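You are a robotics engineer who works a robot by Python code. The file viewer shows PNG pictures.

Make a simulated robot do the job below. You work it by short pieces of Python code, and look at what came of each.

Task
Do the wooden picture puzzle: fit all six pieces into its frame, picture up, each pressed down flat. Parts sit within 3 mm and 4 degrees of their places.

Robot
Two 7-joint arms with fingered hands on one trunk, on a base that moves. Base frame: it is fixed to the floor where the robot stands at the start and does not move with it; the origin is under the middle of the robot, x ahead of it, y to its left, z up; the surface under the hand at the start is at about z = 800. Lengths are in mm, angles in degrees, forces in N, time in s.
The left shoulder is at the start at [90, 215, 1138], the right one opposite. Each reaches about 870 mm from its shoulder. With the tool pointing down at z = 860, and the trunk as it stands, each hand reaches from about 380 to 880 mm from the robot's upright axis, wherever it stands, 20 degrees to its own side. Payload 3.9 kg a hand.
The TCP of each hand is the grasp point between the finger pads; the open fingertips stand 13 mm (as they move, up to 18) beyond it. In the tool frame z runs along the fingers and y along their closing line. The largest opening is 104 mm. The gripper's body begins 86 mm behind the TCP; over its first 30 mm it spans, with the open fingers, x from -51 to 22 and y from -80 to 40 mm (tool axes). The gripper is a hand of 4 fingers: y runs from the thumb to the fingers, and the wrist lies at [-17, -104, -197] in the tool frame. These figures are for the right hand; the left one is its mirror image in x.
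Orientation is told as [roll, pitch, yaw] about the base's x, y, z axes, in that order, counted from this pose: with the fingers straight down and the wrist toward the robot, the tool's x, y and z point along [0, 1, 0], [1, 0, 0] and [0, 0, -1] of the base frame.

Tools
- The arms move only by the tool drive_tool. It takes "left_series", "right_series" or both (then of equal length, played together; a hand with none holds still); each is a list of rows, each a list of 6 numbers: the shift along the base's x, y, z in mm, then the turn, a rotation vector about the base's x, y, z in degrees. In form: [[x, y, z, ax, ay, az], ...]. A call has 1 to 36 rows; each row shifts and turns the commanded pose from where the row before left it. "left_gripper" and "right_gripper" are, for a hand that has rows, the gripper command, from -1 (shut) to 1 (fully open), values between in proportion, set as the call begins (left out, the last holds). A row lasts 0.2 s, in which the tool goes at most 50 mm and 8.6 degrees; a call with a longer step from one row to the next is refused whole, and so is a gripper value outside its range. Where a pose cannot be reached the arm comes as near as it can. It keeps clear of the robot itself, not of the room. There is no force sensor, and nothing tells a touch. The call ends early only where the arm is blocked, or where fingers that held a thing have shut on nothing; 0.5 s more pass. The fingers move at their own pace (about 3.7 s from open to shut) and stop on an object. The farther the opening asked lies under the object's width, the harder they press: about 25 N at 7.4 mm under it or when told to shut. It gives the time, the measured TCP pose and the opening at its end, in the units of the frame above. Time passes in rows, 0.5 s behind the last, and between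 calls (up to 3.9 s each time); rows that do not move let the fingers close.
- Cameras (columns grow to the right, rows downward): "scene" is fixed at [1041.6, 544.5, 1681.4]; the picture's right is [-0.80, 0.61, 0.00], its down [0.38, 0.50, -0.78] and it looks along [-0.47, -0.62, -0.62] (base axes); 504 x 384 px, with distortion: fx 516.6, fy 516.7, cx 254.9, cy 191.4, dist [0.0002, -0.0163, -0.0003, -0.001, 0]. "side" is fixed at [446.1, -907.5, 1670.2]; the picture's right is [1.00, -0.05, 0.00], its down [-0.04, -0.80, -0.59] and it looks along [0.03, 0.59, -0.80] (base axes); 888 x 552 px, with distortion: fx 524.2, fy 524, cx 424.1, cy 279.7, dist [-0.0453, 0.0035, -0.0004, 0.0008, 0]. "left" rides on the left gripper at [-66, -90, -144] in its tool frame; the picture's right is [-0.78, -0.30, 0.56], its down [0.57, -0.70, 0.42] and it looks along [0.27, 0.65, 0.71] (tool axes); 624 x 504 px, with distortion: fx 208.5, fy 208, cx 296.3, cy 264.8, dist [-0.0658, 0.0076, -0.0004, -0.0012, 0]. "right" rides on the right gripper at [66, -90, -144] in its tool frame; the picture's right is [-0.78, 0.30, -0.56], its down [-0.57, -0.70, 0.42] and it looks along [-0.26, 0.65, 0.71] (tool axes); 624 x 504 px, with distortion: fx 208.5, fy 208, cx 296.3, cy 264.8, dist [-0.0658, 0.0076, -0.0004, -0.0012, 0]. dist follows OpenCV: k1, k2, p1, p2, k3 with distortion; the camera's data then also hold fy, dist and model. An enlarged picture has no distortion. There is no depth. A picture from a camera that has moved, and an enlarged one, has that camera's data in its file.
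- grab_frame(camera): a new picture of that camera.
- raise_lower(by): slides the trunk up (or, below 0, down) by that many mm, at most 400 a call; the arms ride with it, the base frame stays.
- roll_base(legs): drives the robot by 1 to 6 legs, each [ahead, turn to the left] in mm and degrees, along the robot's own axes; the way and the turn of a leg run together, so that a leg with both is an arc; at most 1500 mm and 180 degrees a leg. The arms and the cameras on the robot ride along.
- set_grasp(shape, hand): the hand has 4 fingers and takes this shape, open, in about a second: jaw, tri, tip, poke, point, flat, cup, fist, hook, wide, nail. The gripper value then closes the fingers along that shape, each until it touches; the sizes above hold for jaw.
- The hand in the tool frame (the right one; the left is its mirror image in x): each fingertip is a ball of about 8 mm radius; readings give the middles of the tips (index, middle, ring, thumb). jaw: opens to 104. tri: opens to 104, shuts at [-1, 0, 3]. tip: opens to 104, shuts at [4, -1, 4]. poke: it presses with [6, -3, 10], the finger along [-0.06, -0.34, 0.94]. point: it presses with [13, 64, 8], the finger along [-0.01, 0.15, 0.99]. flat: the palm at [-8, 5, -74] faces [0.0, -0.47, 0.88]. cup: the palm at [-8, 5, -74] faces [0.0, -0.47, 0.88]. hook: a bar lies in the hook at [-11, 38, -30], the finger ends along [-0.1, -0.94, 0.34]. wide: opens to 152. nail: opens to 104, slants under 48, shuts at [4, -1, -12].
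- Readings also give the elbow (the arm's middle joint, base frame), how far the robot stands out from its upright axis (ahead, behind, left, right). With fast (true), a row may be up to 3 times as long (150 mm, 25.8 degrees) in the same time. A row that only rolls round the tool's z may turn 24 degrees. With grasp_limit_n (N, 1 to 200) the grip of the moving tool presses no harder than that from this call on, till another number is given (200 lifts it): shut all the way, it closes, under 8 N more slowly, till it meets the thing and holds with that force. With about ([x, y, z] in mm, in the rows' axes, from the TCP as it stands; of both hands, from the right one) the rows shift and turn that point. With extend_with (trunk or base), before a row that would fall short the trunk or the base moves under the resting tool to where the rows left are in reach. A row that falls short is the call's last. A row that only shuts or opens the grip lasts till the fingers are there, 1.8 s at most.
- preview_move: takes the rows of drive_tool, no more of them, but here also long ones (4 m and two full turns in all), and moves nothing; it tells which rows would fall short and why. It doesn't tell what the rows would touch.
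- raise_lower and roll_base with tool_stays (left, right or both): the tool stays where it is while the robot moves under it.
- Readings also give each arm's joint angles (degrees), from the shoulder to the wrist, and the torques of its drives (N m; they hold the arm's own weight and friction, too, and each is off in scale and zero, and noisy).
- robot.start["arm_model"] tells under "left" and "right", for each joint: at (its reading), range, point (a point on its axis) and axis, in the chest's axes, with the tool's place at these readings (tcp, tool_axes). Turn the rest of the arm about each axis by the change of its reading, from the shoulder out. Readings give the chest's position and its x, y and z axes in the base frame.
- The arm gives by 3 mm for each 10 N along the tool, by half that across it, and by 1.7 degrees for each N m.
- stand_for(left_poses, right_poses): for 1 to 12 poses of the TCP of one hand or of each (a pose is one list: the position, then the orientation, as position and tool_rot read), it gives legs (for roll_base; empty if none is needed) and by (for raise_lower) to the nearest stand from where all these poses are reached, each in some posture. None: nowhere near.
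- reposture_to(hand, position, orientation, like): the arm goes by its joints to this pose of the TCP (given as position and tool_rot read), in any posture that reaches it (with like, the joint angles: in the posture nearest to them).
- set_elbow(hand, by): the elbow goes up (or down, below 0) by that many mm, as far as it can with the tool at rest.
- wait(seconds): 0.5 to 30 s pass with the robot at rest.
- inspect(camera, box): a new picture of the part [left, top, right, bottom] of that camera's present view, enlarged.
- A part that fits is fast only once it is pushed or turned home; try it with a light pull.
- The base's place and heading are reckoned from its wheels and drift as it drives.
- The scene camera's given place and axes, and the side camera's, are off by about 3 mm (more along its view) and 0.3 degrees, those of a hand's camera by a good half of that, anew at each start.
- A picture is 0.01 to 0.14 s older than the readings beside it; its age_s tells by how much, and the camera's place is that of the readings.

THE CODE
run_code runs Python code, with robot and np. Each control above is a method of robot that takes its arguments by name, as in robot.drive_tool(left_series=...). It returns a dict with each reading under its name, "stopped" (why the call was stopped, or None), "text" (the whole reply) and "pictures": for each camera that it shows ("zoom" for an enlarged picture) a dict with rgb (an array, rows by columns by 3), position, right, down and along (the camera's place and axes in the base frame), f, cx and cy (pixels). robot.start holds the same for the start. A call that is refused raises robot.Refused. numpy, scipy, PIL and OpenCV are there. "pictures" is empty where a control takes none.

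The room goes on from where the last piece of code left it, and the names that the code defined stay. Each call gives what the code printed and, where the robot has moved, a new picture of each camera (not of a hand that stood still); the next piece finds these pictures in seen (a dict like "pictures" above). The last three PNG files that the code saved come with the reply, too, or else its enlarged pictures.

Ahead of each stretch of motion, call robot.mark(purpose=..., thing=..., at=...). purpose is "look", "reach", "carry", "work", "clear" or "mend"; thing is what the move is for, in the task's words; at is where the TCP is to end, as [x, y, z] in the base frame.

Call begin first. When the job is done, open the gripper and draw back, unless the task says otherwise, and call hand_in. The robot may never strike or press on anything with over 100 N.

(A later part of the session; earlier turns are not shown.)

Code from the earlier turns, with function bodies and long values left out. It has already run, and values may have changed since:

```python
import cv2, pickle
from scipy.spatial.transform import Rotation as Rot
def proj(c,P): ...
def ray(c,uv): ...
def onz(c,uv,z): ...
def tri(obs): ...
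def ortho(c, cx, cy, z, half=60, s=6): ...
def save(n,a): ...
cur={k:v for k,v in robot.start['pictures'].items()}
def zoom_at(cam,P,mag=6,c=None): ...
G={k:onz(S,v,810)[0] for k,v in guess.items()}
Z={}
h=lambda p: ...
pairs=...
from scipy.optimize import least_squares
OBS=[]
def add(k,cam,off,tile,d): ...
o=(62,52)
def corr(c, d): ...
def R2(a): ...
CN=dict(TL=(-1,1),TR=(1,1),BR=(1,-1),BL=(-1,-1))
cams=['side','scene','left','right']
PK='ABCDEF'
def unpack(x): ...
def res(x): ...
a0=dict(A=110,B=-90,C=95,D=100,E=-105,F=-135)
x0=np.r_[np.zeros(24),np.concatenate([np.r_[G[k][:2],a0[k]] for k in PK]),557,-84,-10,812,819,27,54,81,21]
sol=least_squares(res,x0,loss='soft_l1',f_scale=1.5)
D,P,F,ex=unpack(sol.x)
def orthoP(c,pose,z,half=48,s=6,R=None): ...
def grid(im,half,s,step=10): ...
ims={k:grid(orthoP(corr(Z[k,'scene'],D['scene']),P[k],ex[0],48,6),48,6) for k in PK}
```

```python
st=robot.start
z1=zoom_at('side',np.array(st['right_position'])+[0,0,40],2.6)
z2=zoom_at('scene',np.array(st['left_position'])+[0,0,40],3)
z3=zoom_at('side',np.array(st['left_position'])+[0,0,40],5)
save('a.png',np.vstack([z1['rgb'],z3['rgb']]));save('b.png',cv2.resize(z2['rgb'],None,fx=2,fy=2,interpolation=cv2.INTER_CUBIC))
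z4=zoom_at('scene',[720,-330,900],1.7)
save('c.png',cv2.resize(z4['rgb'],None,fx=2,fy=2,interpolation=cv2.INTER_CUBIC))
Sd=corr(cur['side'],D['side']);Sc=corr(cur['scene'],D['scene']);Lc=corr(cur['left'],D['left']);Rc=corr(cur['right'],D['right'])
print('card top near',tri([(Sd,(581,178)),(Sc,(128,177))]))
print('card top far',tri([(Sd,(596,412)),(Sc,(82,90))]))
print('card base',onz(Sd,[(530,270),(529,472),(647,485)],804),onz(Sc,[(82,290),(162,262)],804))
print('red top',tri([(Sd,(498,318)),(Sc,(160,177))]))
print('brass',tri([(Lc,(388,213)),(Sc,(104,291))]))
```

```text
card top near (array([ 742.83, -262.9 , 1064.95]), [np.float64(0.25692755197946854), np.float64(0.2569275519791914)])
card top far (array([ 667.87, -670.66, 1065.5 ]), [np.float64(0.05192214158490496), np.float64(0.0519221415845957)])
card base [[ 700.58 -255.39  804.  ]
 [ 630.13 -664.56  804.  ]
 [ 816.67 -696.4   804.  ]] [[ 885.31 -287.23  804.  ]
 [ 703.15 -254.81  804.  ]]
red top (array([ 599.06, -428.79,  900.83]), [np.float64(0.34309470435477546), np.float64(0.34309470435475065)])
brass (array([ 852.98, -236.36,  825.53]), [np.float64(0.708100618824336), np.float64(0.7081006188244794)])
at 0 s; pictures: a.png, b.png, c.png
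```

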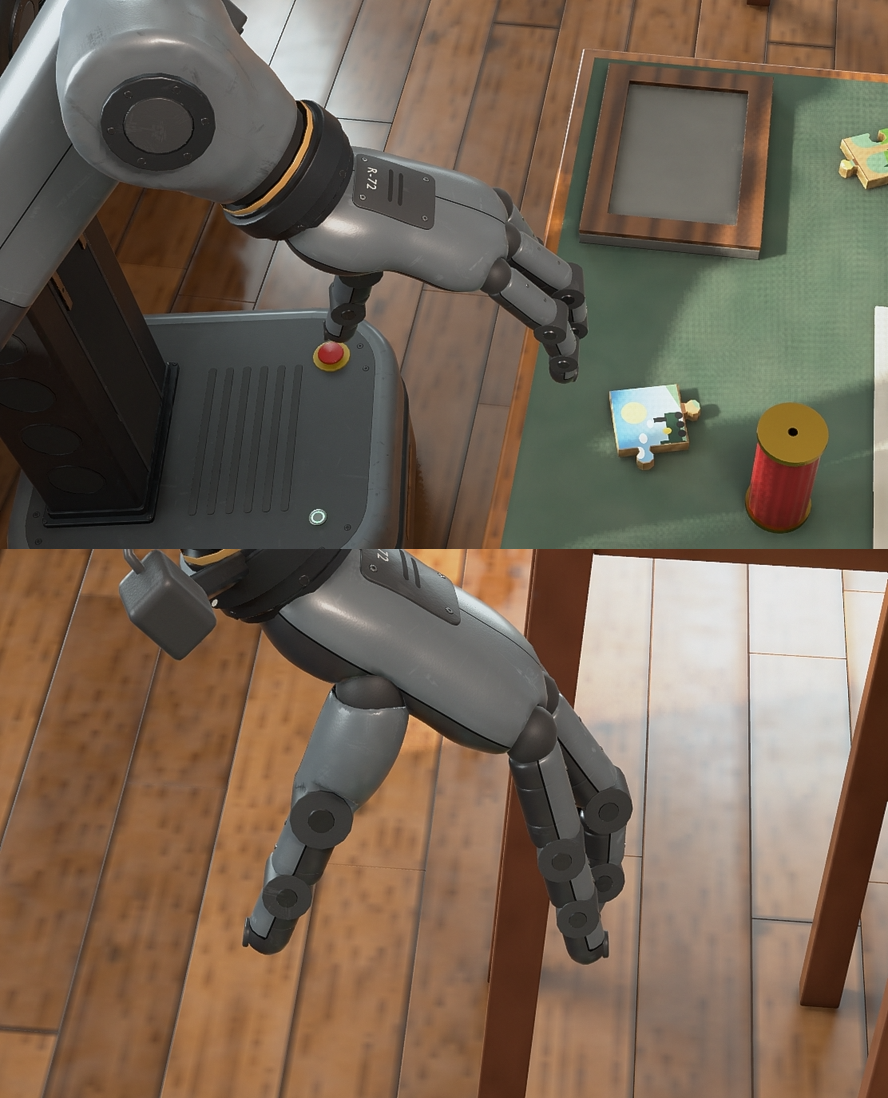

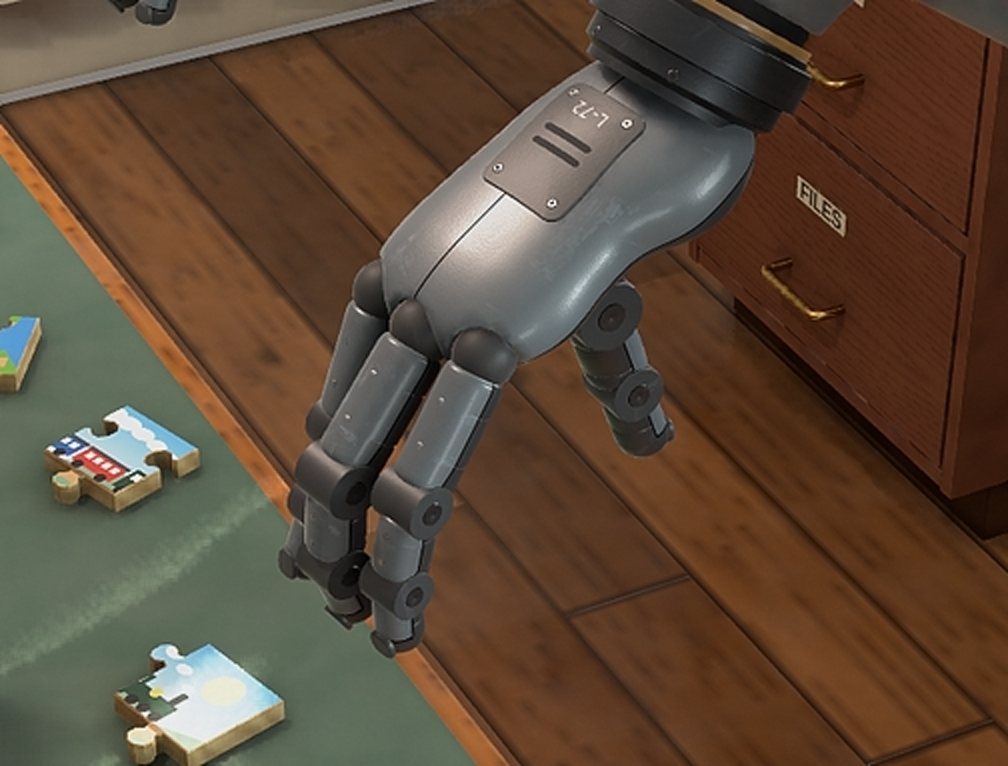

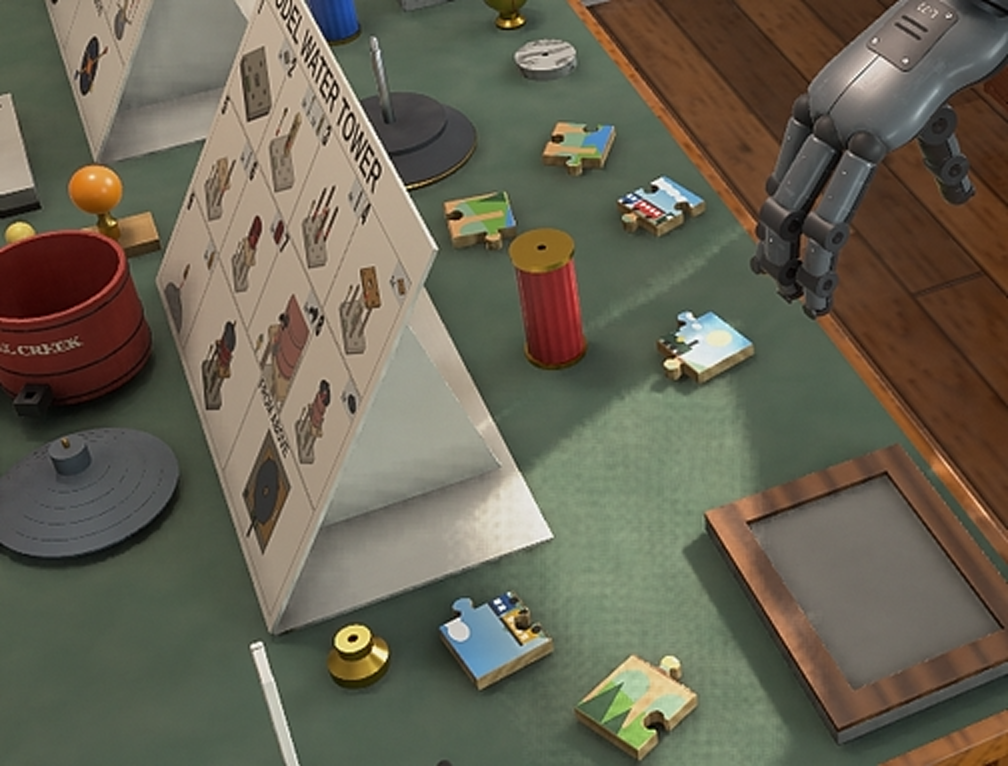

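```python
r=robot.preview_move(right_series=[[510-386.6,-356+467.6,900-1089,0,0,0]]+[[0,0,0,0,0,15]]*14)
print(r)
r=robot.preview_move(right_series=[[510-386.6,-356+467.6,830-1089,0,0,0]]+[[0,0,0,0,0,-15]]*14)
print(r['text'])
r=robot.preview_move(right_series=[[557-386.6,-85+467.6,840-1089,0,0,0]]+[[0,0,0,0,0,15]]*14)
print(r['text'])
print('rod',tri([(Sd,(513,526)),(corr(z4,D['scene']),h((376,38)))]))
```

```text
{'stopped': None, 'text': 'every row is in reach\nright fingertips at the last pose, as now bent (base frame): [[465.0, -395.0, 897.0], [452.0, -376.0, 896.0], [441.0, -355.0, 900.0], [562.0, -325.0, 899.0]]', 'every row is in reach': '', 'right fingertips at the last pose, as now bent (base frame)': [[465.0, -395.0, 897.0], [452.0, -376.0, 896.0], [441.0, -355.0, 900.0], [562.0, -325.0, 899.0]], 'pictures': {}}
right hand would fall short: row 10, 11, 12, 13, 14, 15 (row 10: joint 6, 7 at its end (1 is at the shoulder); short by 2.0 mm and 9.0 degrees; another posture of the arm reaches the last pose; with extend_with the robot looks for a place from which the rows are in reach)
right fingertips at the last pose, as now bent (base frame): [[453.0, -336.0, 827.0], [463.0, -316.0, 826.0], [476.0, -296.0, 830.0], [562.0, -385.0, 829.0]]
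every row is in reach
right fingertips at the last pose, as now bent (base frame): [[512.0, -124.0, 837.0], [499.0, -105.0, 836.0], [488.0, -84.0, 840.0], [609.0, -54.0, 839.0]]
rod (array([ 573.82, -765.41,  915.96]), [np.float64(0.21645771306940204), np.float64(0.21645771306957484)])
at 0 s; pictures: scene, side
```

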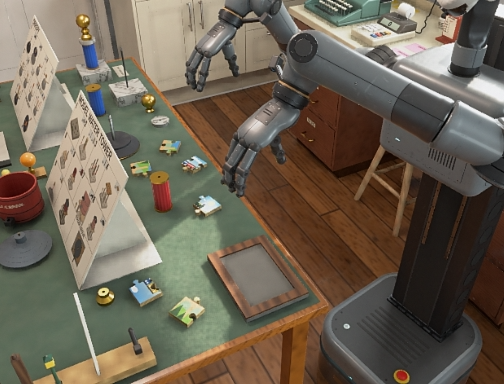

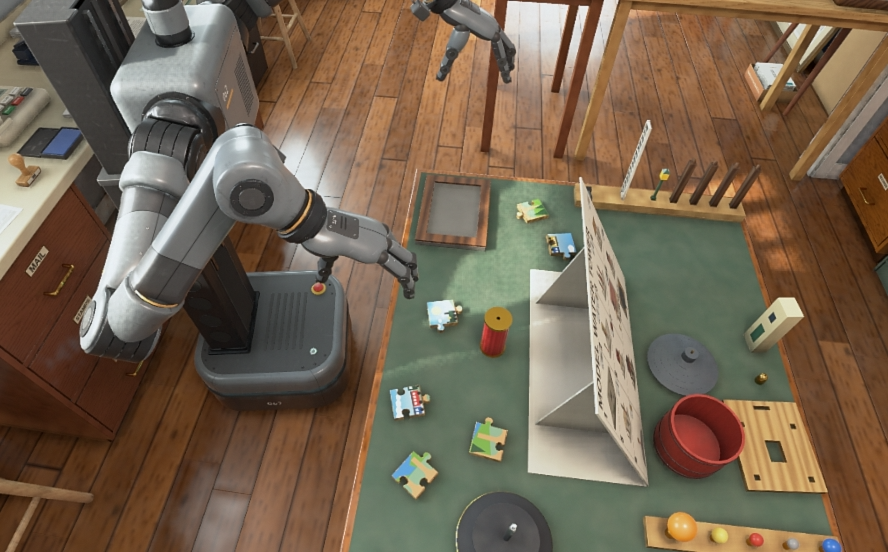

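```python
out=[]
for cam in ['side','scene','left']:
    im=orthoP(corr(Z['frame',cam],D[cam]),np.r_[F[:2],F[2]-90],ex[1],110,4)[110:770]
    g=im.astype(float);m=g[200:460,200:680].mean((0,1))
    out.append(np.hstack([im,np.clip((g-m)*6+128,0,255)]))
save('a.png',np.vstack(out))
```

```text
at 0 s; pictures: a.png
```

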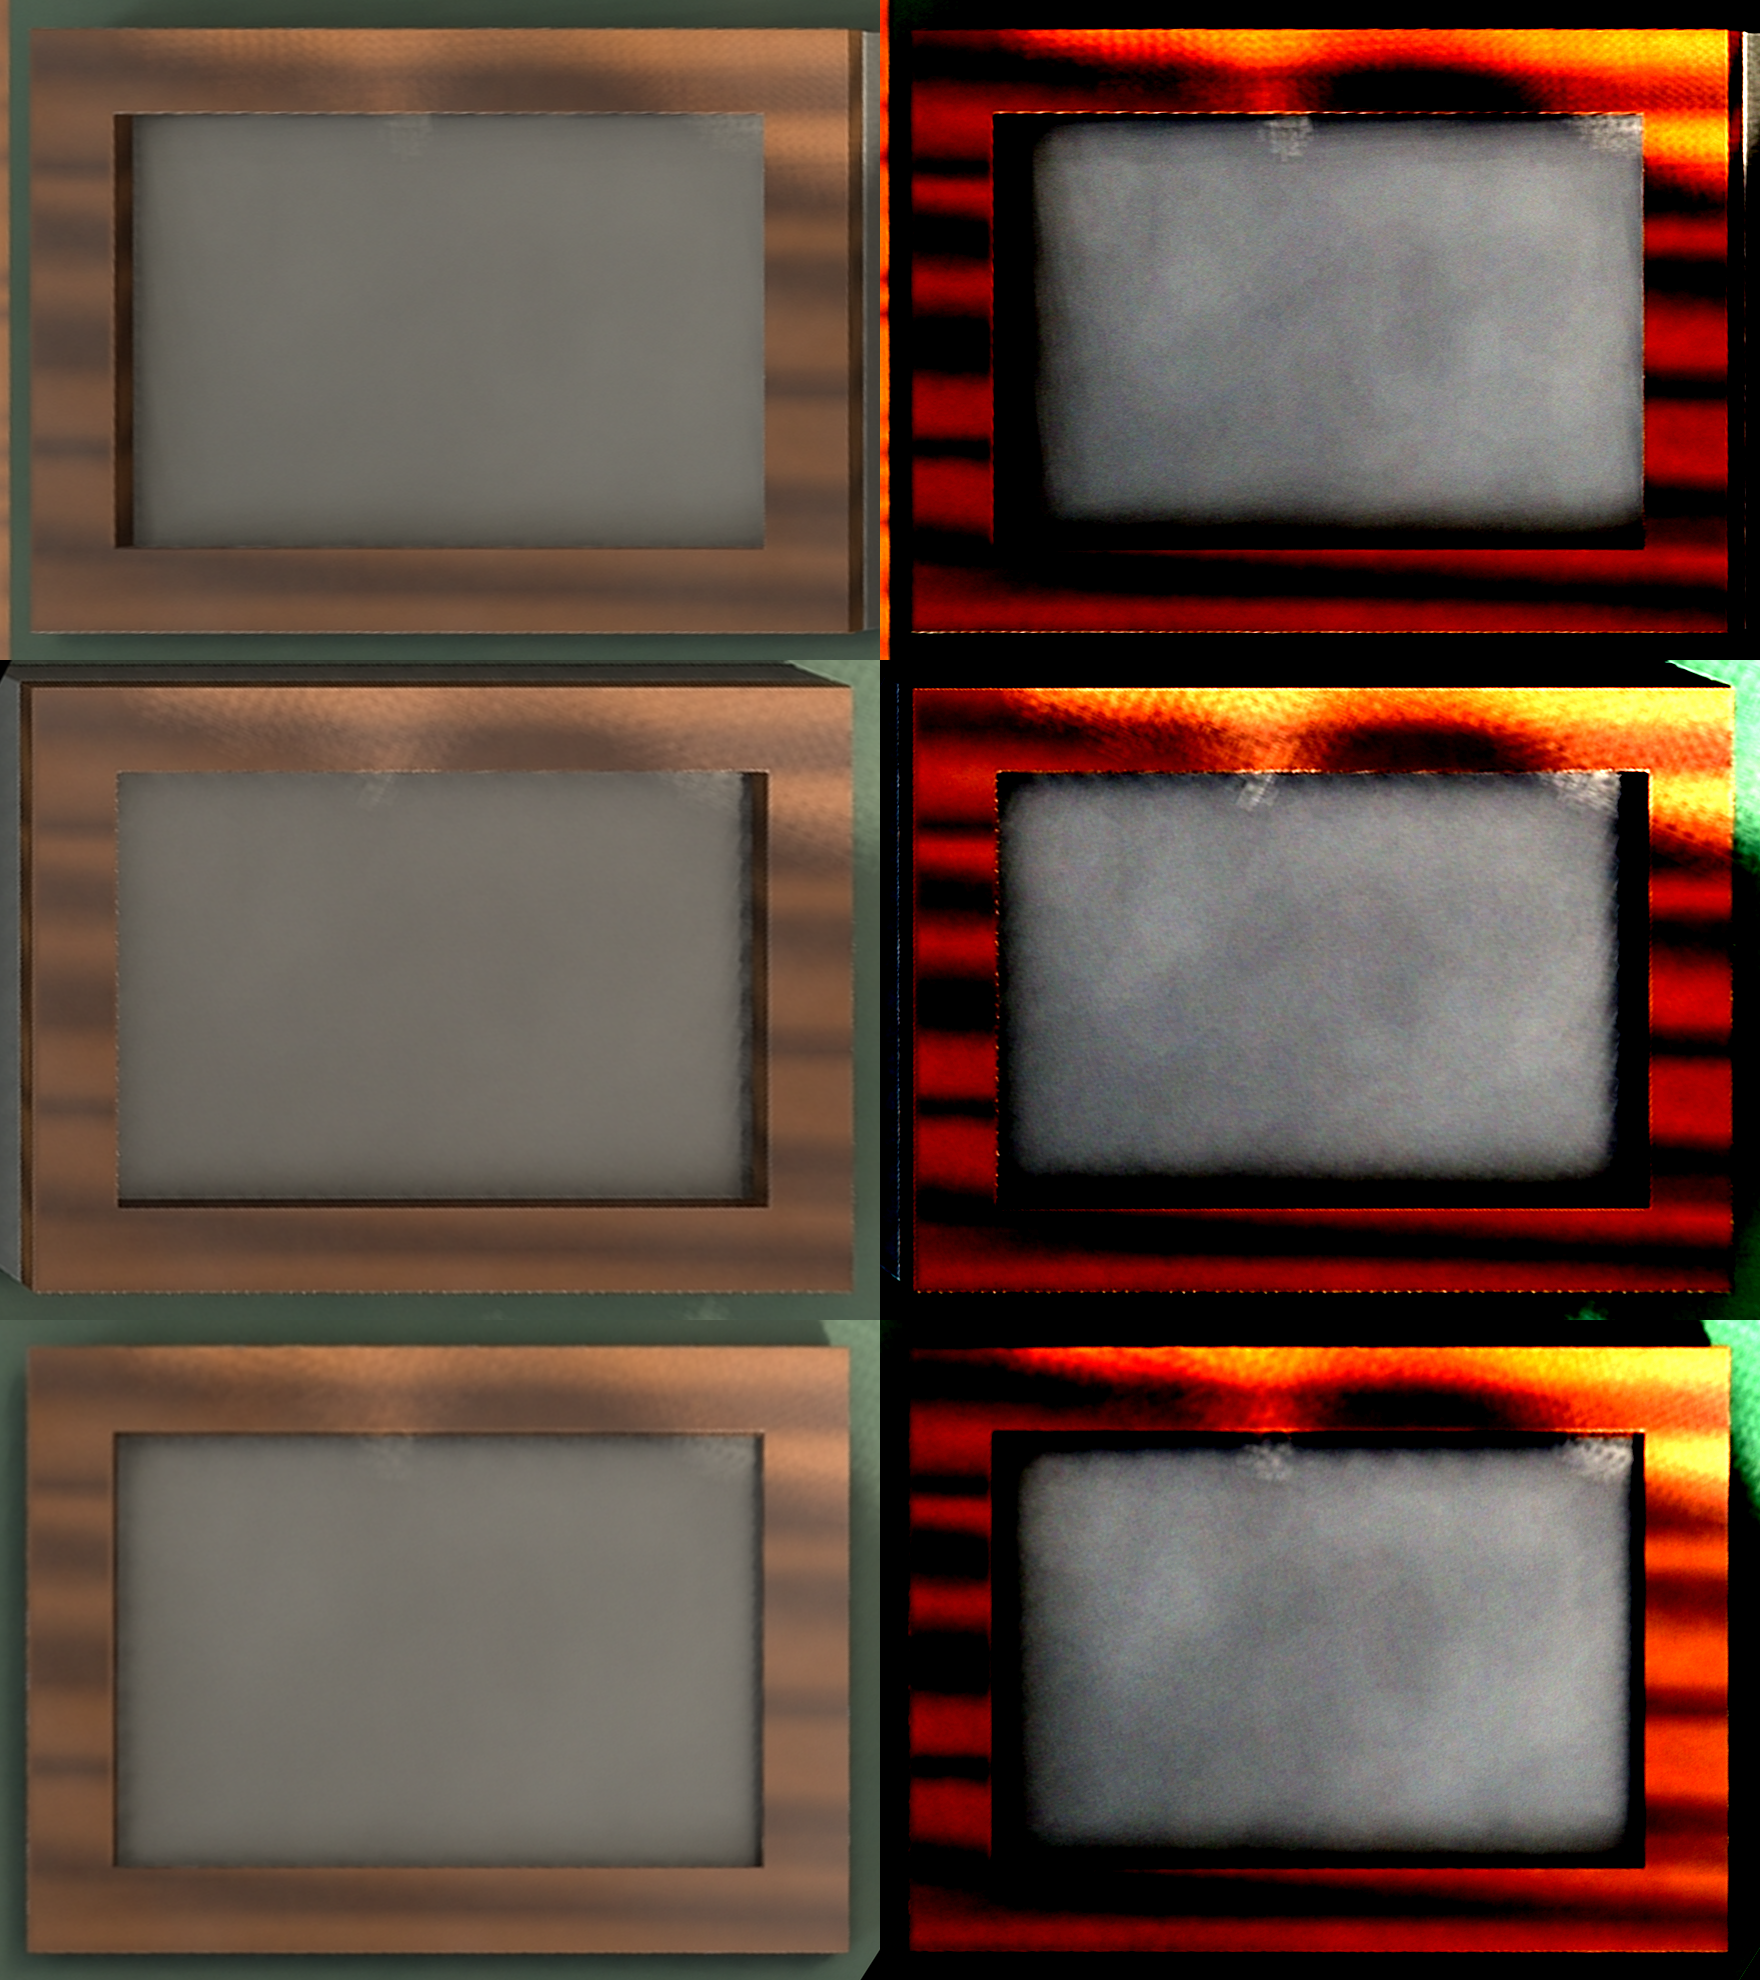

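```python
KN=[(0,4.9),(3.2,4.0),(7.0,6.4),(11,5.8),(13.6,2.1)]
SO=[(0,5.6),(-2.8,4.7),(-5.8,7.25),(-10.8,6.7),(-13.7,2.5)]
# sides: B(ottom),R,T,L -> (type, centre along u or v)
SH=dict(B=dict(R=('k',5.3),B=('s',-2.6)),D=dict(L=('s',5.3),R=('s',7.3),B=('k',0.)),C=dict(L=('k',7.3),B=('k',4.1)),
        A=dict(T=('k',-2.6),R=('s',-4.4)),F=dict(T=('s',0.),L=('k',-4.4),R=('s',-6.7)),E=dict(T=('s',4.1),L=('k',-6.7)))
HS=26.5
def outline(k,hs=HS):
    pts=[]
    for s,n,t in [('B',(0,-1),(1,0)),('R',(1,0),(0,1)),('T',(0,1),(-1,0)),('L',(-1,0),(0,-1))]:
        n=np.array(n,float);t=np.array(t,float);pts.append(n*hs-t*hs)
        if s in SH[k]:
            ty,c=SH[k][s];c=c*t.sum();pr=KN if ty=='k' else SO
            pts+=[n*(hs+o)+t*(c-w) for o,w in pr]+[n*(hs+o)+t*(c+w) for o,w in pr[::-1]]
    return np.array(pts)
def drawpoly(im,pts,col,closed=True):
    cv2.polylines(im,[np.round(np.asarray(pts)*16).astype(np.int32)],closed,col,1,cv2.LINE_AA,4)
out=[]
for k in PK:
    row=[]
    for cam in ['side','scene']:
        im=orthoP(corr(Z[k,cam],D[cam]),P[k],ex[0]+.5,32,20).astype(float)
        n=im.shape[0]
        # strips across the four sides, 15..22 mm along; column = distance from centre 23..30
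        for rot in range(4):
            a=np.rot90(im,rot)  # rot0: right,1: top,2: left,3: bottom
            sdx=a[n//2-22*20:n//2-15*20,n//2+23*20:n//2+31*20].copy()
            for t in (25,26,27,28): sdx[:12,(t-23)*20]=(255,0,255); sdx[-12:,(t-23)*20]=(255,0,255)
            sdx[:25,60]=(255,0,0)
            sdx[:,-3:]=0; sdx[-2:]=0
            row.append(sdx)
    out.append(np.hstack(row))
save('a.png',np.vstack(out))
```

```text
at 0 s; pictures: a.png
```

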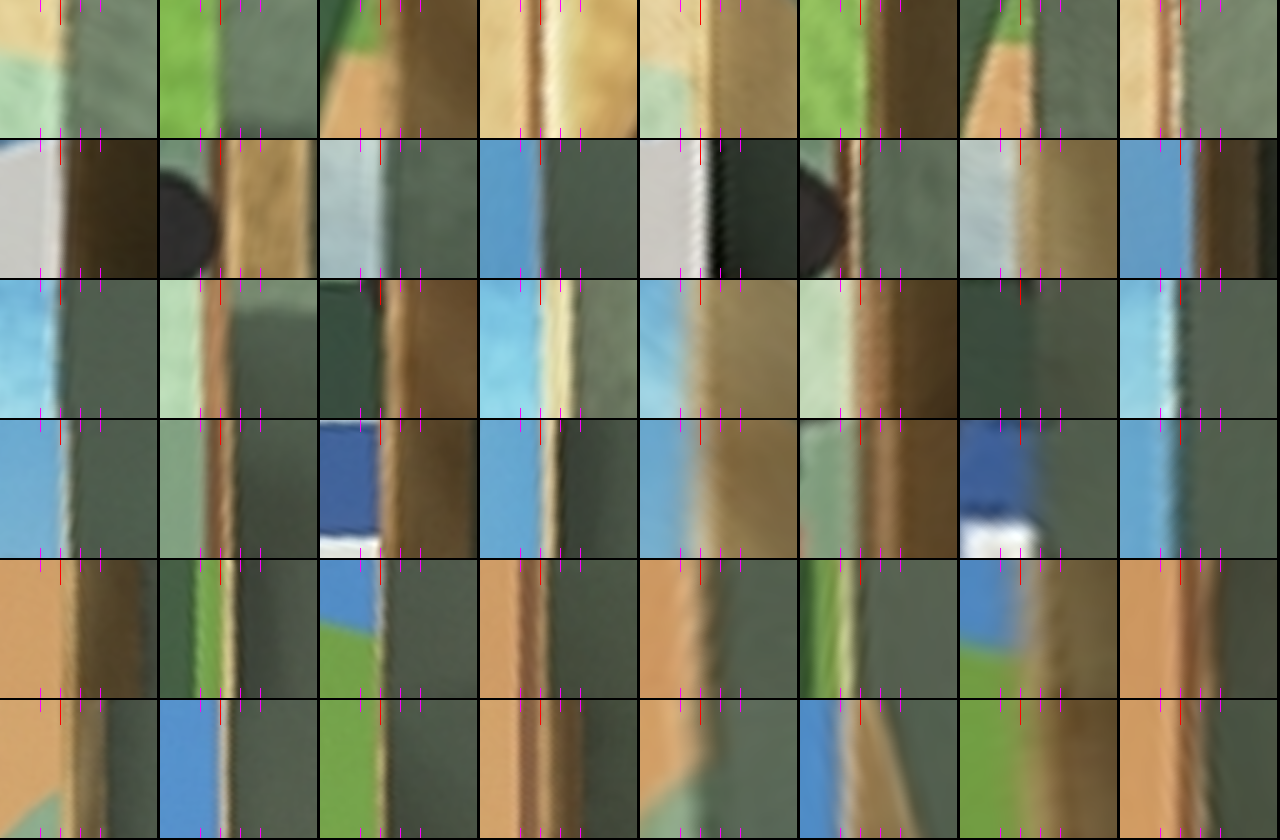

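```python
from scipy import ndimage as ndi
HS=26.6
TS=8;TH=44
def pose3(x,y,z,a,rx=0,ry=0):
    M=np.eye(4);M[:3,:3]=(Rot.from_rotvec(np.radians([rx,ry,0]))*Rot.from_euler('z',a,degrees=True)).as_matrix();M[:3,3]=x,y,z;return M
def app(M,p):
    p=np.asarray(p,float)
    if p.shape[-1]==2: p=np.concatenate([p,np.zeros(p.shape[:-1]+(1,))],-1)
    return p@M[:3,:3].T+M[:3,3]
def samp(img,uv):
    sh=uv.shape[:-1];uv=uv.reshape(-1,2)
    return np.stack([ndi.map_coordinates(img[...,i].astype(np.float32),[uv[:,1],uv[:,0]],order=1,cval=np.nan) for i in range(3)],-1).reshape(sh+(3,))
def orthoM(c,M,half=44,s=8):
    n=int(2*half*s);U,V=np.meshgrid((np.arange(n)-n/2)/s,-(np.arange(n)-n/2)/s)
    uv=proj(c,app(M,np.stack([U,V],-1))).astype(np.float32)
    return cv2.remap(np.ascontiguousarray(c['rgb']),uv[...,0],uv[...,1],cv2.INTER_CUBIC)
t2px=lambda p:np.stack([TH*TS+p[...,0]*TS,TH*TS-p[...,1]*TS],-1)
ST=.125;PW=9
def strips(p,n,ds,es=(-.5,0,.5)):
    t=np.stack([-n[:,1],n[:,0]],-1)
    return p[:,None,None]+n[:,None,None]*ds[None,:,None,None]+t[:,None,None]*np.array(es)[None,None,:,None]
def make_tmpl(k,T):
    m=np.zeros(T.shape[:2],np.uint8);cv2.fillPoly(m,[np.round(t2px(outline(k,HS))).astype(np.int32)],1)
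    dist=ndi.distance_transform_edt(m)/TS
    g=ndi.gaussian_filter(T.astype(float),(1.5,1.5,0));gy,gx=np.gradient(g,axis=(0,1))
    J=[ndi.gaussian_filter((a*b).sum(-1),2) for a,b in((gx,gx),(gx,gy),(gy,gy))]
    mag=np.sqrt((gx**2+gy**2).sum(-1));coh=np.sqrt((J[0]-J[2])**2+4*J[1]**2)/(J[0]+J[2]+1e-9)
    ang=.5*np.arctan2(2*J[1],J[0]-J[2]);sc=mag*(dist>1.9)*(coh>.85)
    pts=[];ns=[];sc=sc.copy()
    while True:
        i,j=np.unravel_index(sc.argmax(),sc.shape)
        if sc[i,j]<5: break
        pts.append(((j-TH*TS)/TS,-(i-TH*TS)/TS));ns.append((np.cos(ang[i,j]),-np.sin(ang[i,j])))
        cv2.circle(sc,(int(j),int(i)),int(1.3*TS),0,-1)
    p=np.array(pts);n=np.array(ns)
    pr=samp(T,t2px(strips(p,n,np.arange(-PW,PW+1)*ST))).mean(2)
    return dict(T=T,p=p,n=n,pr=pr)
def imgnormal(c,M,q,n):
    t=np.stack([-n[:,1],n[:,0]],-1);uv=proj(c,app(M,q))
    ti=proj(c,app(M,q+.1*t))-uv;ni=np.stack([ti[:,1],-ti[:,0]],-1);ni/=np.linalg.norm(ni,axis=1,keepdims=True)
    return uv,ni
def match(k,c,M,R=1.5,thr=.9):
    t=TM[k];K=int(R/ST);ds=np.arange(-PW-K,PW+K+1)*ST
    I=samp(c['rgb'],proj(c,app(M,strips(t['p'],t['n'],ds)))).mean(2)
    a=t['pr']-t['pr'].mean(1,keepdims=True);na=np.sqrt((a*a).sum((1,2)))
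    W=np.lib.stride_tricks.sliding_window_view(I,2*PW+1,axis=1).transpose(0,1,3,2)
    b=W-W.mean(2,keepdims=True);nb=np.sqrt((b*b).sum((2,3)))
    ncc=np.nan_to_num((b*a[:,None]).sum((2,3))/(na[:,None]*nb+1e-6),nan=-1)
    ncc[~(nb>.3*na[:,None])]=-1
    j=ncc.argmax(1);i=np.arange(len(j));ok=(ncc[i,j]>thr)&(j>0)&(j<2*K)
    j=np.clip(j,1,2*K-1);y0,y1,y2=ncc[i,j-1],ncc[i,j],ncc[i,j+1]
    d=(j-K+np.clip(.5*(y0-y2)/(y0-2*y1+y2-1e-12),-.5,.5))*ST
    uv,ni=imgnormal(c,M,t['p']+t['n']*d[:,None],t['n'])
    return t['p'][ok],uv[ok],ni[ok]
def frame_pts(fw,fl,bw):
    out=[];ns=[]
    for b in (0,bw):
        for ax in (0,1):
            for s in (-1,1):
                hw=np.array([fw+b,fl+b]);tt=np.linspace(-.94,.94,30 if ax==0 else 20)
                p=np.zeros((len(tt),2));p[:,ax]=s*hw[ax];p[:,1-ax]=tt*hw[1-ax]
                n=np.zeros_like(p);n[:,ax]=s*(1 if b else -1) # pointing off the rim's top
                out.append(p);ns.append(n)
    return np.vstack(out),np.vstack(ns)
def match_frame(c,M,dims,R=1.2):
    p,n=frame_pts(*dims);K=int(R/ST);ds=np.arange(-K-8,K+9)*ST
    I=samp(c['rgb'],proj(c,app(M,strips(p,n,ds,np.linspace(-2,2,9))))).mean(2)
    g=np.nan_to_num(np.linalg.norm(ndi.gaussian_filter1d(I,1.2,axis=1,order=1),axis=-1))[:,8:-8]
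    j=g.argmax(1);i=np.arange(len(j));ins=I[:,:4].mean(1)
    ok=(g[i,j]>2.5)&(j>0)&(j<2*K)&(ins[:,0]>1.15*ins[:,1])&(ins[:,0]>1.25*ins[:,2])
    j=np.clip(j,1,2*K-1);y0,y1,y2=g[i,j-1],g[i,j],g[i,j+1]
    d=(j-K+np.clip(.5*(y0-y2)/(y0-2*y1+y2-1e-12),-.5,.5))*ST
    uv,ni=imgnormal(c,M,p+n*d[:,None],n)
    return i[ok],uv[ok],ni[ok]
zd=ex[0]+.5
TM={k:make_tmpl(k,orthoM(corr(Z[k,'side'],D['side']),pose3(*P[k][:2],zd,P[k][2]))) for k in PK}
print({k:len(TM[k]['p']) for k in PK})
# views: (object, camera name, picture, shot id or None)
VW=[(k,cam,Z[k,cam],(cam+'0') if cam in('left','right') else None) for (k,cam) in Z if not (k=='F' and cam=='right')]
CAL=dict(D={c:D[c].copy() for c in cams},P={k:P[k].copy() for k in PK},F=F.copy(),zd=zd,zf=ex[1],dims=ex[3:].copy(),S={},sc=1.0)
def cc(c,cam,sid=None,C=None):
    C=C or CAL
    return corr(c,C['D'][cam]+(C['S'].get(sid,0) if sid else 0))
def bundle(R=1.5,verbose=True):
    global CAL
    sids=sorted({v[3] for v in VW if v[3]});obs=[]
    for k,cam,c,sid in VW:
        c2=cc(c,cam,sid)
        if k=='frame': m=match_frame(c2,pose3(*CAL['F'][:2],CAL['zf'],CAL['F'][2]),CAL['dims'],min(R,1.2))
        else: m=match(k,c2,pose3(*CAL['P'][k][:2],CAL['zd'],CAL['P'][k][2]),R)
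        obs.append(m)
    def un(x): return dict(D={c:x[6*i:6*i+6] for i,c in enumerate(cams)},P={k:x[24+3*i:27+3*i] for i,k in enumerate(PK)},F=x[42:45],zd=x[45],zf=x[46],dims=x[47:50],sc=x[50],S={s:x[51+6*i:57+6*i] for i,s in enumerate(sids)})
    def parts(x):
        C=un(x);r=[];fp=frame_pts(*C['dims'])[0]
        for (k,cam,c,sid),(p,uv,ni) in zip(VW,obs):
            c2=cc(c,cam,sid,C)
            q=app(pose3(*C['F'][:2],C['zf'],C['F'][2]),fp[p]) if k=='frame' else app(pose3(*C['P'][k][:2],C['zd'],C['P'][k][2]),p*C['sc'])
            r.append(((proj(c2,q)-uv)*ni).sum(1))
        return C,r
    def f(x):
        C,r=parts(x);r=[np.sign(a)*np.sqrt(2*.5**2*np.log1p((a/.5)**2/2))/1.5 for a in r]
        for c in cams: r.append(C['D'][c]/((1 if c in('side','scene') else .55)*np.array([2,2,3,.2,.2,.2])))
        for s in sids: r.append(C['S'][s]/np.array([.3,.3,.3,.07,.07,.07]))
        return np.concatenate(r)
    x0=np.concatenate([CAL['D'][c] for c in cams]+[CAL['P'][k] for k in PK]+[CAL['F'],[CAL['zd'],CAL['zf']],CAL['dims'],[CAL['sc']]]+[CAL['S'].get(s,np.zeros(6)) for s in sids])
    so=least_squares(f,x0,x_scale='jac',max_nfev=25)
    CAL,r=parts(so.x)
    if verbose:
        print(' '.join(f"{v[0]}/{v[3] or v[1]}:{len(a)}:{np.median(abs(a)):.2f}" for v,a in zip(VW,r)))
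        for a,b in CAL.items(): print(a,b)
        sd=np.sqrt(np.diag(np.linalg.inv(so.jac.T@so.jac)));print('sd',sd[42:51])
import time;t0=time.time();bundle(2,False);bundle(1.0);print(time.time()-t0)
```

```text
{'A': 192, 'B': 200, 'C': 200, 'D': 288, 'E': 186, 'F': 159}
frame/side:192:0.20 frame/scene:186:0.16 A/side:192:0.03 A/scene:179:0.11 B/side:200:0.03 B/scene:200:0.07 C/side:200:0.11 C/scene:198:0.08 D/side:288:0.01 D/scene:288:0.06 E/side:186:0.04 E/scene:183:0.07 F/side:159:0.02 F/scene:152:0.10 frame/left0:197:0.13 frame/right0:178:0.10 A/left0:182:0.12 A/right0:177:0.15 B/left0:198:0.11 B/right0:194:0.13 C/left0:192:0.15 C/right0:191:0.17 D/right0:288:0.09 E/right0:114:0.10
D {'side': array([ 2.17, -1.11,  3.  , -0.1 ,  0.04,  0.16]), 'scene': array([ 0.72,  0.39, -2.28,  0.06,  0.13,  0.17]), 'left': array([ 0.57,  0.75, -0.8 , -0.07,  0.02, -0.07]), 'right': array([ 0.88,  0.09,  0.12, -0.14, -0.03,  0.1 ])}
P {'A': array([734.2 , -92.95, 105.45]), 'B': array([ 777.35, -193.9 ,  -90.2 ]), 'C': array([ 510.14, -355.93,   94.27]), 'D': array([ 436.47, -536.71,   98.25]), 'E': array([ 568.91, -613.54, -108.99]), 'F': array([ 444.7 , -661.35, -134.19])}
F [557.13 -84.6  -10.14]
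zd 814.2309242455748
zf 818.9538202760901
dims [54.47 81.3  21.18]
sc 1.0011030894416653
S {'left0': array([ 0.04,  0.06, -0.03, -0.03,  0.01, -0.03]), 'right0': array([ 0.07,  0.01,  0.  , -0.06, -0.01,  0.04])}
sd [0.88 0.86 0.07 1.26 1.26 0.12 0.17 0.07 0.  ]
2.8255186080932617
at 0 s; pictures: none, as the robot has not moved
```

```python
CELL=dict(B=(27,54),D=(27,0),C=(27,-54),A=(-27,54),F=(-27,0),E=(-27,-54))
def target(k): 
    F=CAL['F'];return np.r_[F[:2]+R2(F[2])@np.array(CELL[k]),F[2]-90]
for k in PK: print(k,CAL['P'][k],target(k))
def pv(hand,poses):
    p=np.r_[st[hand+'_position'],st[hand+'_tool_rot'][2]];rows=[]
    for q in poses:
        q=np.array(q,float);d=q-p;rows.append([*d[:3],0,0,d[3]]);p=q
    print(hand,robot.preview_move(**{hand+'_series':rows})['text'].split('\n')[0])
pv('left',[(777,-191,880,0),(777,-191,820,0),(777,-191,860,0),(593,-34,860,-10),(593,-34,835,-10),(593,-34,860,-10),(738,-92,850,-74.5),(738,-92,820,-74.5),(738,-92,860,-74.5),(536,-26,860,80),(536,-26,835,80),(536,-26,880,80),(450,200,950,0)])
pv('right',[(500,-200,900,0),(738,-92,850,-74.5),(738,-92,820,-74.5),(738,-92,860,-74.5),(536,-26,860,80),(536,-26,835,80)])
pv('right',[(445,-661,860,-44),(445,-661,820,-44),(445,-661,870,-44),(530,-80,860,-10),(530,-80,835,-10),(530,-80,860,-10),(470,-430,900,-10),(568,-617,860,-19),(568,-617,820,-19),(568,-617,860,-19),(470,-430,900,-10),(520,-137,835,-10),(503,-356,860,-86),(503,-356,820,-86),(580,-143,860,80),(580,-143,835,80),(430,-537,860,-82),(430,-537,820,-82),(590,-90,840,80)])
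```

```text
A [734.2  -92.95 105.45] [ 540.06  -26.69 -100.14]
B [ 777.35 -193.9   -90.2 ] [ 593.22  -36.2  -100.14]
C [ 510.14 -355.93   94.27] [ 574.2  -142.51 -100.14]
D [ 436.47 -536.71   98.25] [ 583.71  -89.36 -100.14]
E [ 568.91 -613.54 -108.99] [ 521.05 -133.01 -100.14]
F [ 444.7  -661.35 -134.19] [ 530.56  -79.85 -100.14]
left left hand would fall short: row 1, 2, 3, 4, 7, 8, 9, 10 (row 1: the arm is stretched; short by 98.0 mm and 0.0 degrees; another posture of the arm reaches the last pose; with extend_with the robot looks for a place from which the rows are in reach)
right right hand would fall short: row 2, 3, 4 (row 2: the arm is stretched; short by 6.0 mm and 2.0 degrees; another posture of the arm reaches the last pose; with extend_with the robot looks for a place from which the rows are in reach)
right every row is in reach
at 0 s; pictures: scene, side
```

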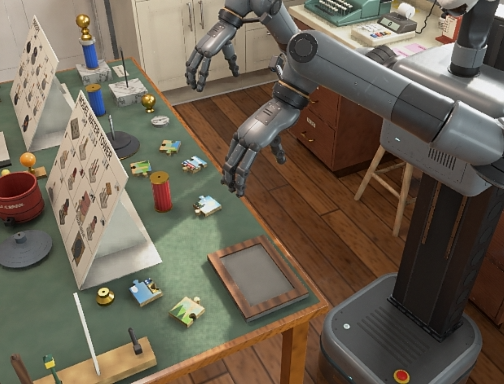

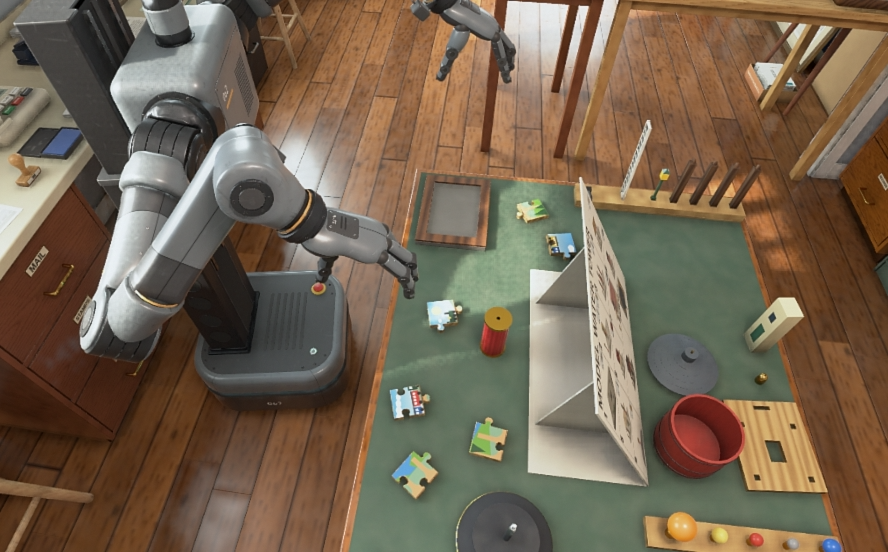

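```python
AM=robot.start['arm_model']
def fk(hand,q,chest,cax=np.eye(3)):
    m=AM[hand];M=np.eye(4);M[:3,:3]=np.array(cax).T;M[:3,3]=chest;pts=[];axs=[]
    for i in range(7):
        p=np.array(m['point'][i]);a=np.array(m['axis'][i]);a/=np.linalg.norm(a)
        pts.append(app(M,p));axs.append(M[:3,:3]@a)
        R=Rot.from_rotvec(a*np.radians(q[i]-m['at'][i])).as_matrix();J=np.eye(4);J[:3,:3]=R;J[:3,3]=p-R@p;M=M@J
    return np.array(pts),np.array(axs),app(M,m['tcp']),M[:3,:3]@np.array(m['tool_axes']).T
pts,axs,tcp,Rt=fk('right',st['right_joint angles'],st['chest position'])
zz=zoom_at('side',pts[5]+[0,0,-60],1.8);c=cc(zz,'side');im=zz['rgb'].copy()
for q,r_ in [(pts[5],55),(pts[5]-61.5*axs[5],55),(pts[6],45),(pts[3],60),(pts[4],55)]:
    uv=proj(c,q);cv2.circle(im,tuple(int(a) for a in uv),int(r_*c['f']/np.linalg.norm(q-c['position'])),(0,255,0),1);cv2.circle(im,tuple(int(a) for a in uv),2,(0,255,0),-1)
pts,axs,tcp,Rt=fk('left',st['left_joint angles'],st['chest position'])
zz=zoom_at('scene',pts[5]+[0,0,-60],1.6);c=cc(zz,'scene');im2=zz['rgb'].copy()
for q,r_ in [(pts[5],55),(pts[5]+61.5*axs[5],55),(pts[6],45),(pts[3],60),(pts[4],55)]:
    uv=proj(c,q);cv2.circle(im2,tuple(int(a) for a in uv),int(r_*c['f']/np.linalg.norm(q-c['position'])),(0,255,0),1);cv2.circle(im2,tuple(int(a) for a in uv),2,(0,255,0),-1)
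save('a.png',im);save('b.png',im2)
plan=[(600,-200,900,0),(777,-191,850,0),(777,-191,820,0),(777,-191,850,0),(593,-34,860,-10),(593,-34,835,-10),(593,-34,860,-10),(738,-92,850,-74.5),(738,-92,820,-74.5),(738,-92,860,-74.5),(536,-26,860,80),(536,-26,835,80),(536,-26,860,80),(445,-661,860,-44),(445,-661,820,-44),(445,-661,870,-44),(530,-80,860,-10),(530,-80,835,-10),(530,-80,860,-10),(470,-430,900,-10),(568,-617,860,-19),(568,-617,820,-19),(568,-617,860,-19),(470,-430,900,-10),(520,-137,835,-10),(503,-356,860,-86),(503,-356,820,-86),(580,-143,860,80),(580,-143,835,80),(430,-537,860,-82),(430,-537,820,-82),(590,-90,840,80)]
pv('right',[(x-50,y,z,a) for x,y,z,a in plan])
print(robot.stand_for(right_poses=[[738,-92,820,0,0,-74.5],[777,-191,820,0,0,0],[568,-617,820,0,0,-19]])['text'])
```

```text
Traceback (most recent call last):
  File "code13", line 20, in <module>
    pv('right',[(x-50,y,z,a) for x,y,z,a in plan])
    ~~^^^^^^^^^^^^^^^^^^^^^^^^^^^^^^^^^^^^^^^^^^^^
  File "code12", line 10, in pv
    print(hand,robot.preview_move(**{hand+'_series':rows})['text'].split('\n')[0])
               ~~~~~~~~~~~~~~~~~~^^^^^^^^^^^^^^^^^^^^^^^^^
Refused: row 26 goes too far
at 0 s; pictures: scene, side, a.png, b.png
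```

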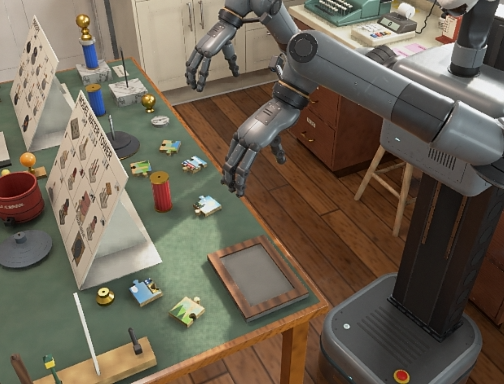

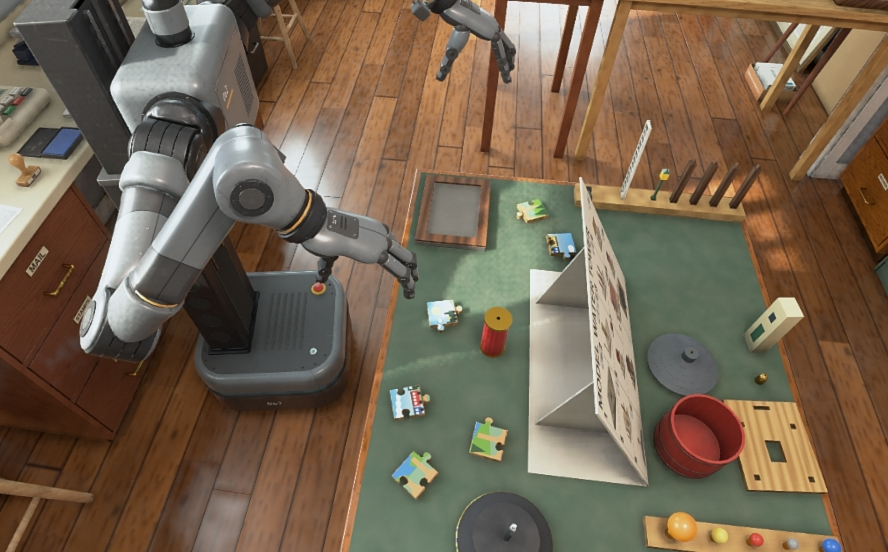

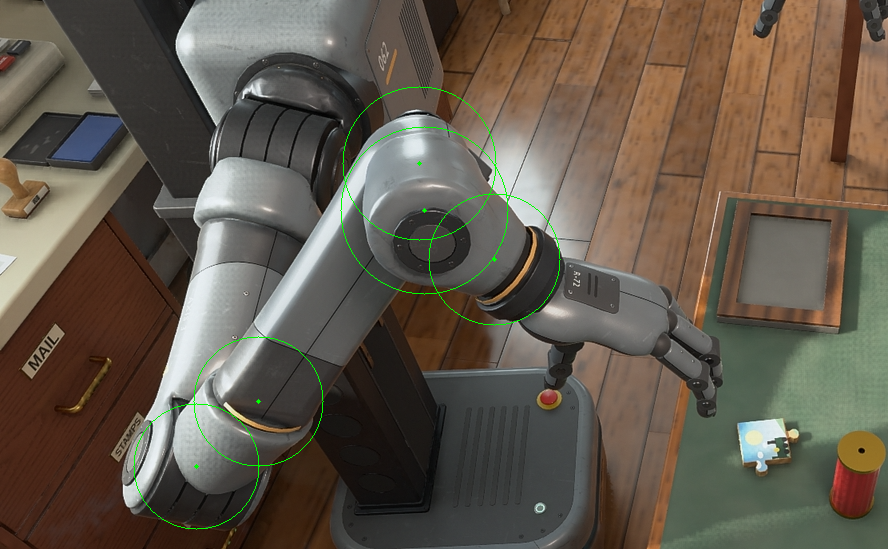

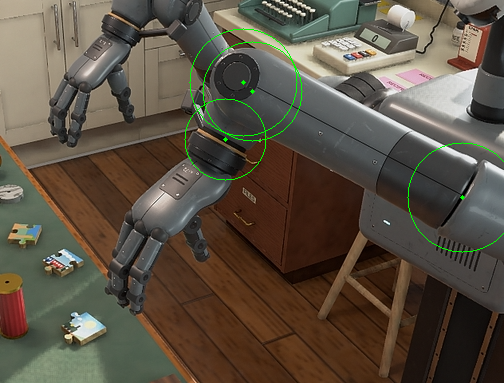

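```python
pv('right',[(x-50,y,z,a) for x,y,z,a in plan[:22]])
pv('right',[(x-50,y,z,a) for x,y,z,a in plan[20:]])
print(robot.stand_for(right_poses=[[738,-92,820,0,0,-74.5],[777,-191,820,0,0,0],[568,-617,820,0,0,-19]])['text'])
pv('right',[(x,y,z+100,a) for x,y,z,a in plan[:12]])
pv('left',[(430,330,1090,0)])
print(onz(Sd,[(348,330),(345,280)],250),onz(Sd,[(487,150),(560,155)],0), onz(Sd,[(417,171),(341,550)],804))
save('a.png',np.zeros((8,8,3)))
```

```text
right every row is in reach
right every row is in reach
legs: [[0.0, 26.6], [167.7, 0.0], [0.0, -26.6]]
by: 0.0
right right hand would fall short: row 5, 6, 7, 8, 9, 10, 11 (row 5: the arm would meet the other arm; short by 127.0 mm and 5.0 degrees; another posture of the arm reaches the last pose; with extend_with the robot looks for a place from which the rows are in reach)
left every row is in reach
[[251.47 -46.41 250.  ]
 [234.41 149.68 250.  ]] [[ 852.32 1086.32    0.  ]
 [1199.88 1034.22    0.  ]] [[ 478.71   57.6   804.  ]
 [ 330.22 -765.6   804.  ]]
at 0 s; pictures: scene, side, a.png
```

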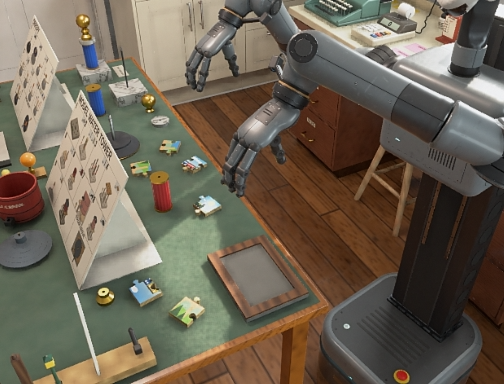

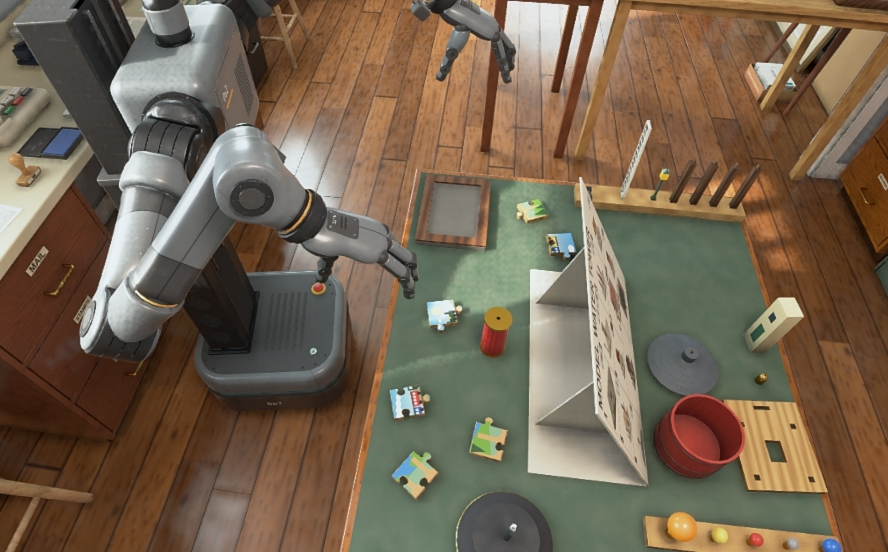

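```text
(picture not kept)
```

```python
def show(r,hand='right'):
    global st
    st=r
    print('stopped',r['stopped'],'t',r['t'],'pos',r[hand+'_position'],'rot',r[hand+'_tool_rot'],'w',r[hand+'_grip_width'])
    print(' tips',r[hand+'_fingertips']);print(' q',r[hand+'_joint angles'],'tau',r[hand+'_joint torques'],'chest',r['chest position'])
robot.mark(purpose='reach',thing='puzzle piece with the yellow carriage',at=[777,-191,822])
r=robot.roll_base(legs=[[50,0]]);print(r['text'])
r=robot.set_grasp(shape='tri',hand='right');show(r)
```

```text
t: 1.5
left_position: [629.2, -52.4, 1129.8]
left_tool_rot: [-0.1, 0.0, -0.1]
left_grip_width: 103.8
left_shape: jaw
left_fingertips: [[-12.1, 58.5, 2.3], [11.2, 60.1, 4.4], [34.1, 59.5, 0.1], [-0.3, -58.9, 0.5]]
left_joint angles: [105.7, 40.3, -65.5, 77.7, -104.7, 89.3, -120.7]
left_joint torques: [15.73, 4.75, 7.2, -3.28, -0.14, -0.31, -0.08]
left_elbow: [406.1, 272.4, 1248.1]
right_position: [435.1, -466.1, 1089.2]
right_tool_rot: [0.0, 0.0, 0.0]
right_grip_width: 103.6
right_shape: jaw
right_fingertips: [[11.9, 58.0, 3.3], [-10.9, 60.5, 4.2], [-34.9, 59.8, -0.1], [0.2, -59.8, 0.8]]
right_joint angles: [-16.8, 69.1, 57.8, 129.0, 85.4, -98.8, 18.0]
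right_joint torques: [5.57, 11.73, 6.22, 1.25, -0.62, 0.61, -0.03]
right_elbow: [81.8, -500.5, 1034.8]
trunk travel left (down, up): [-566.0, 374.0]
robot x, y, heading: [49.0, -4.6, -0.1]
stands out: [657.0, 235.0, 344.0, 566.0]
chest position: [49.2, -0.3, 1112.6]
chest axes: [[1.0, -0.0007, 0.0011], [0.0007, 1.0, 0.0001], [-0.0011, -0.0001, 1.0]]
stopped None t 2.4 pos [435.7, -466.9, 1089.9] rot [0.0, 0.0, 0.0] w 104.0
 tips [[11.9, 58.0, 3.3], [-10.9, 60.5, 4.2], [-30.0, -7.1, -48.7], [0.2, -59.8, 0.8]]
 q [-16.8, 69.0, 57.8, 129.0, 85.4, -98.8, 18.0] tau [5.28, 12.01, 6.33, 0.56, -0.6, 0.61, -0.04] chest [50.2, -0.0, 1112.7]
at 2 s; pictures: scene, right, left, side
```

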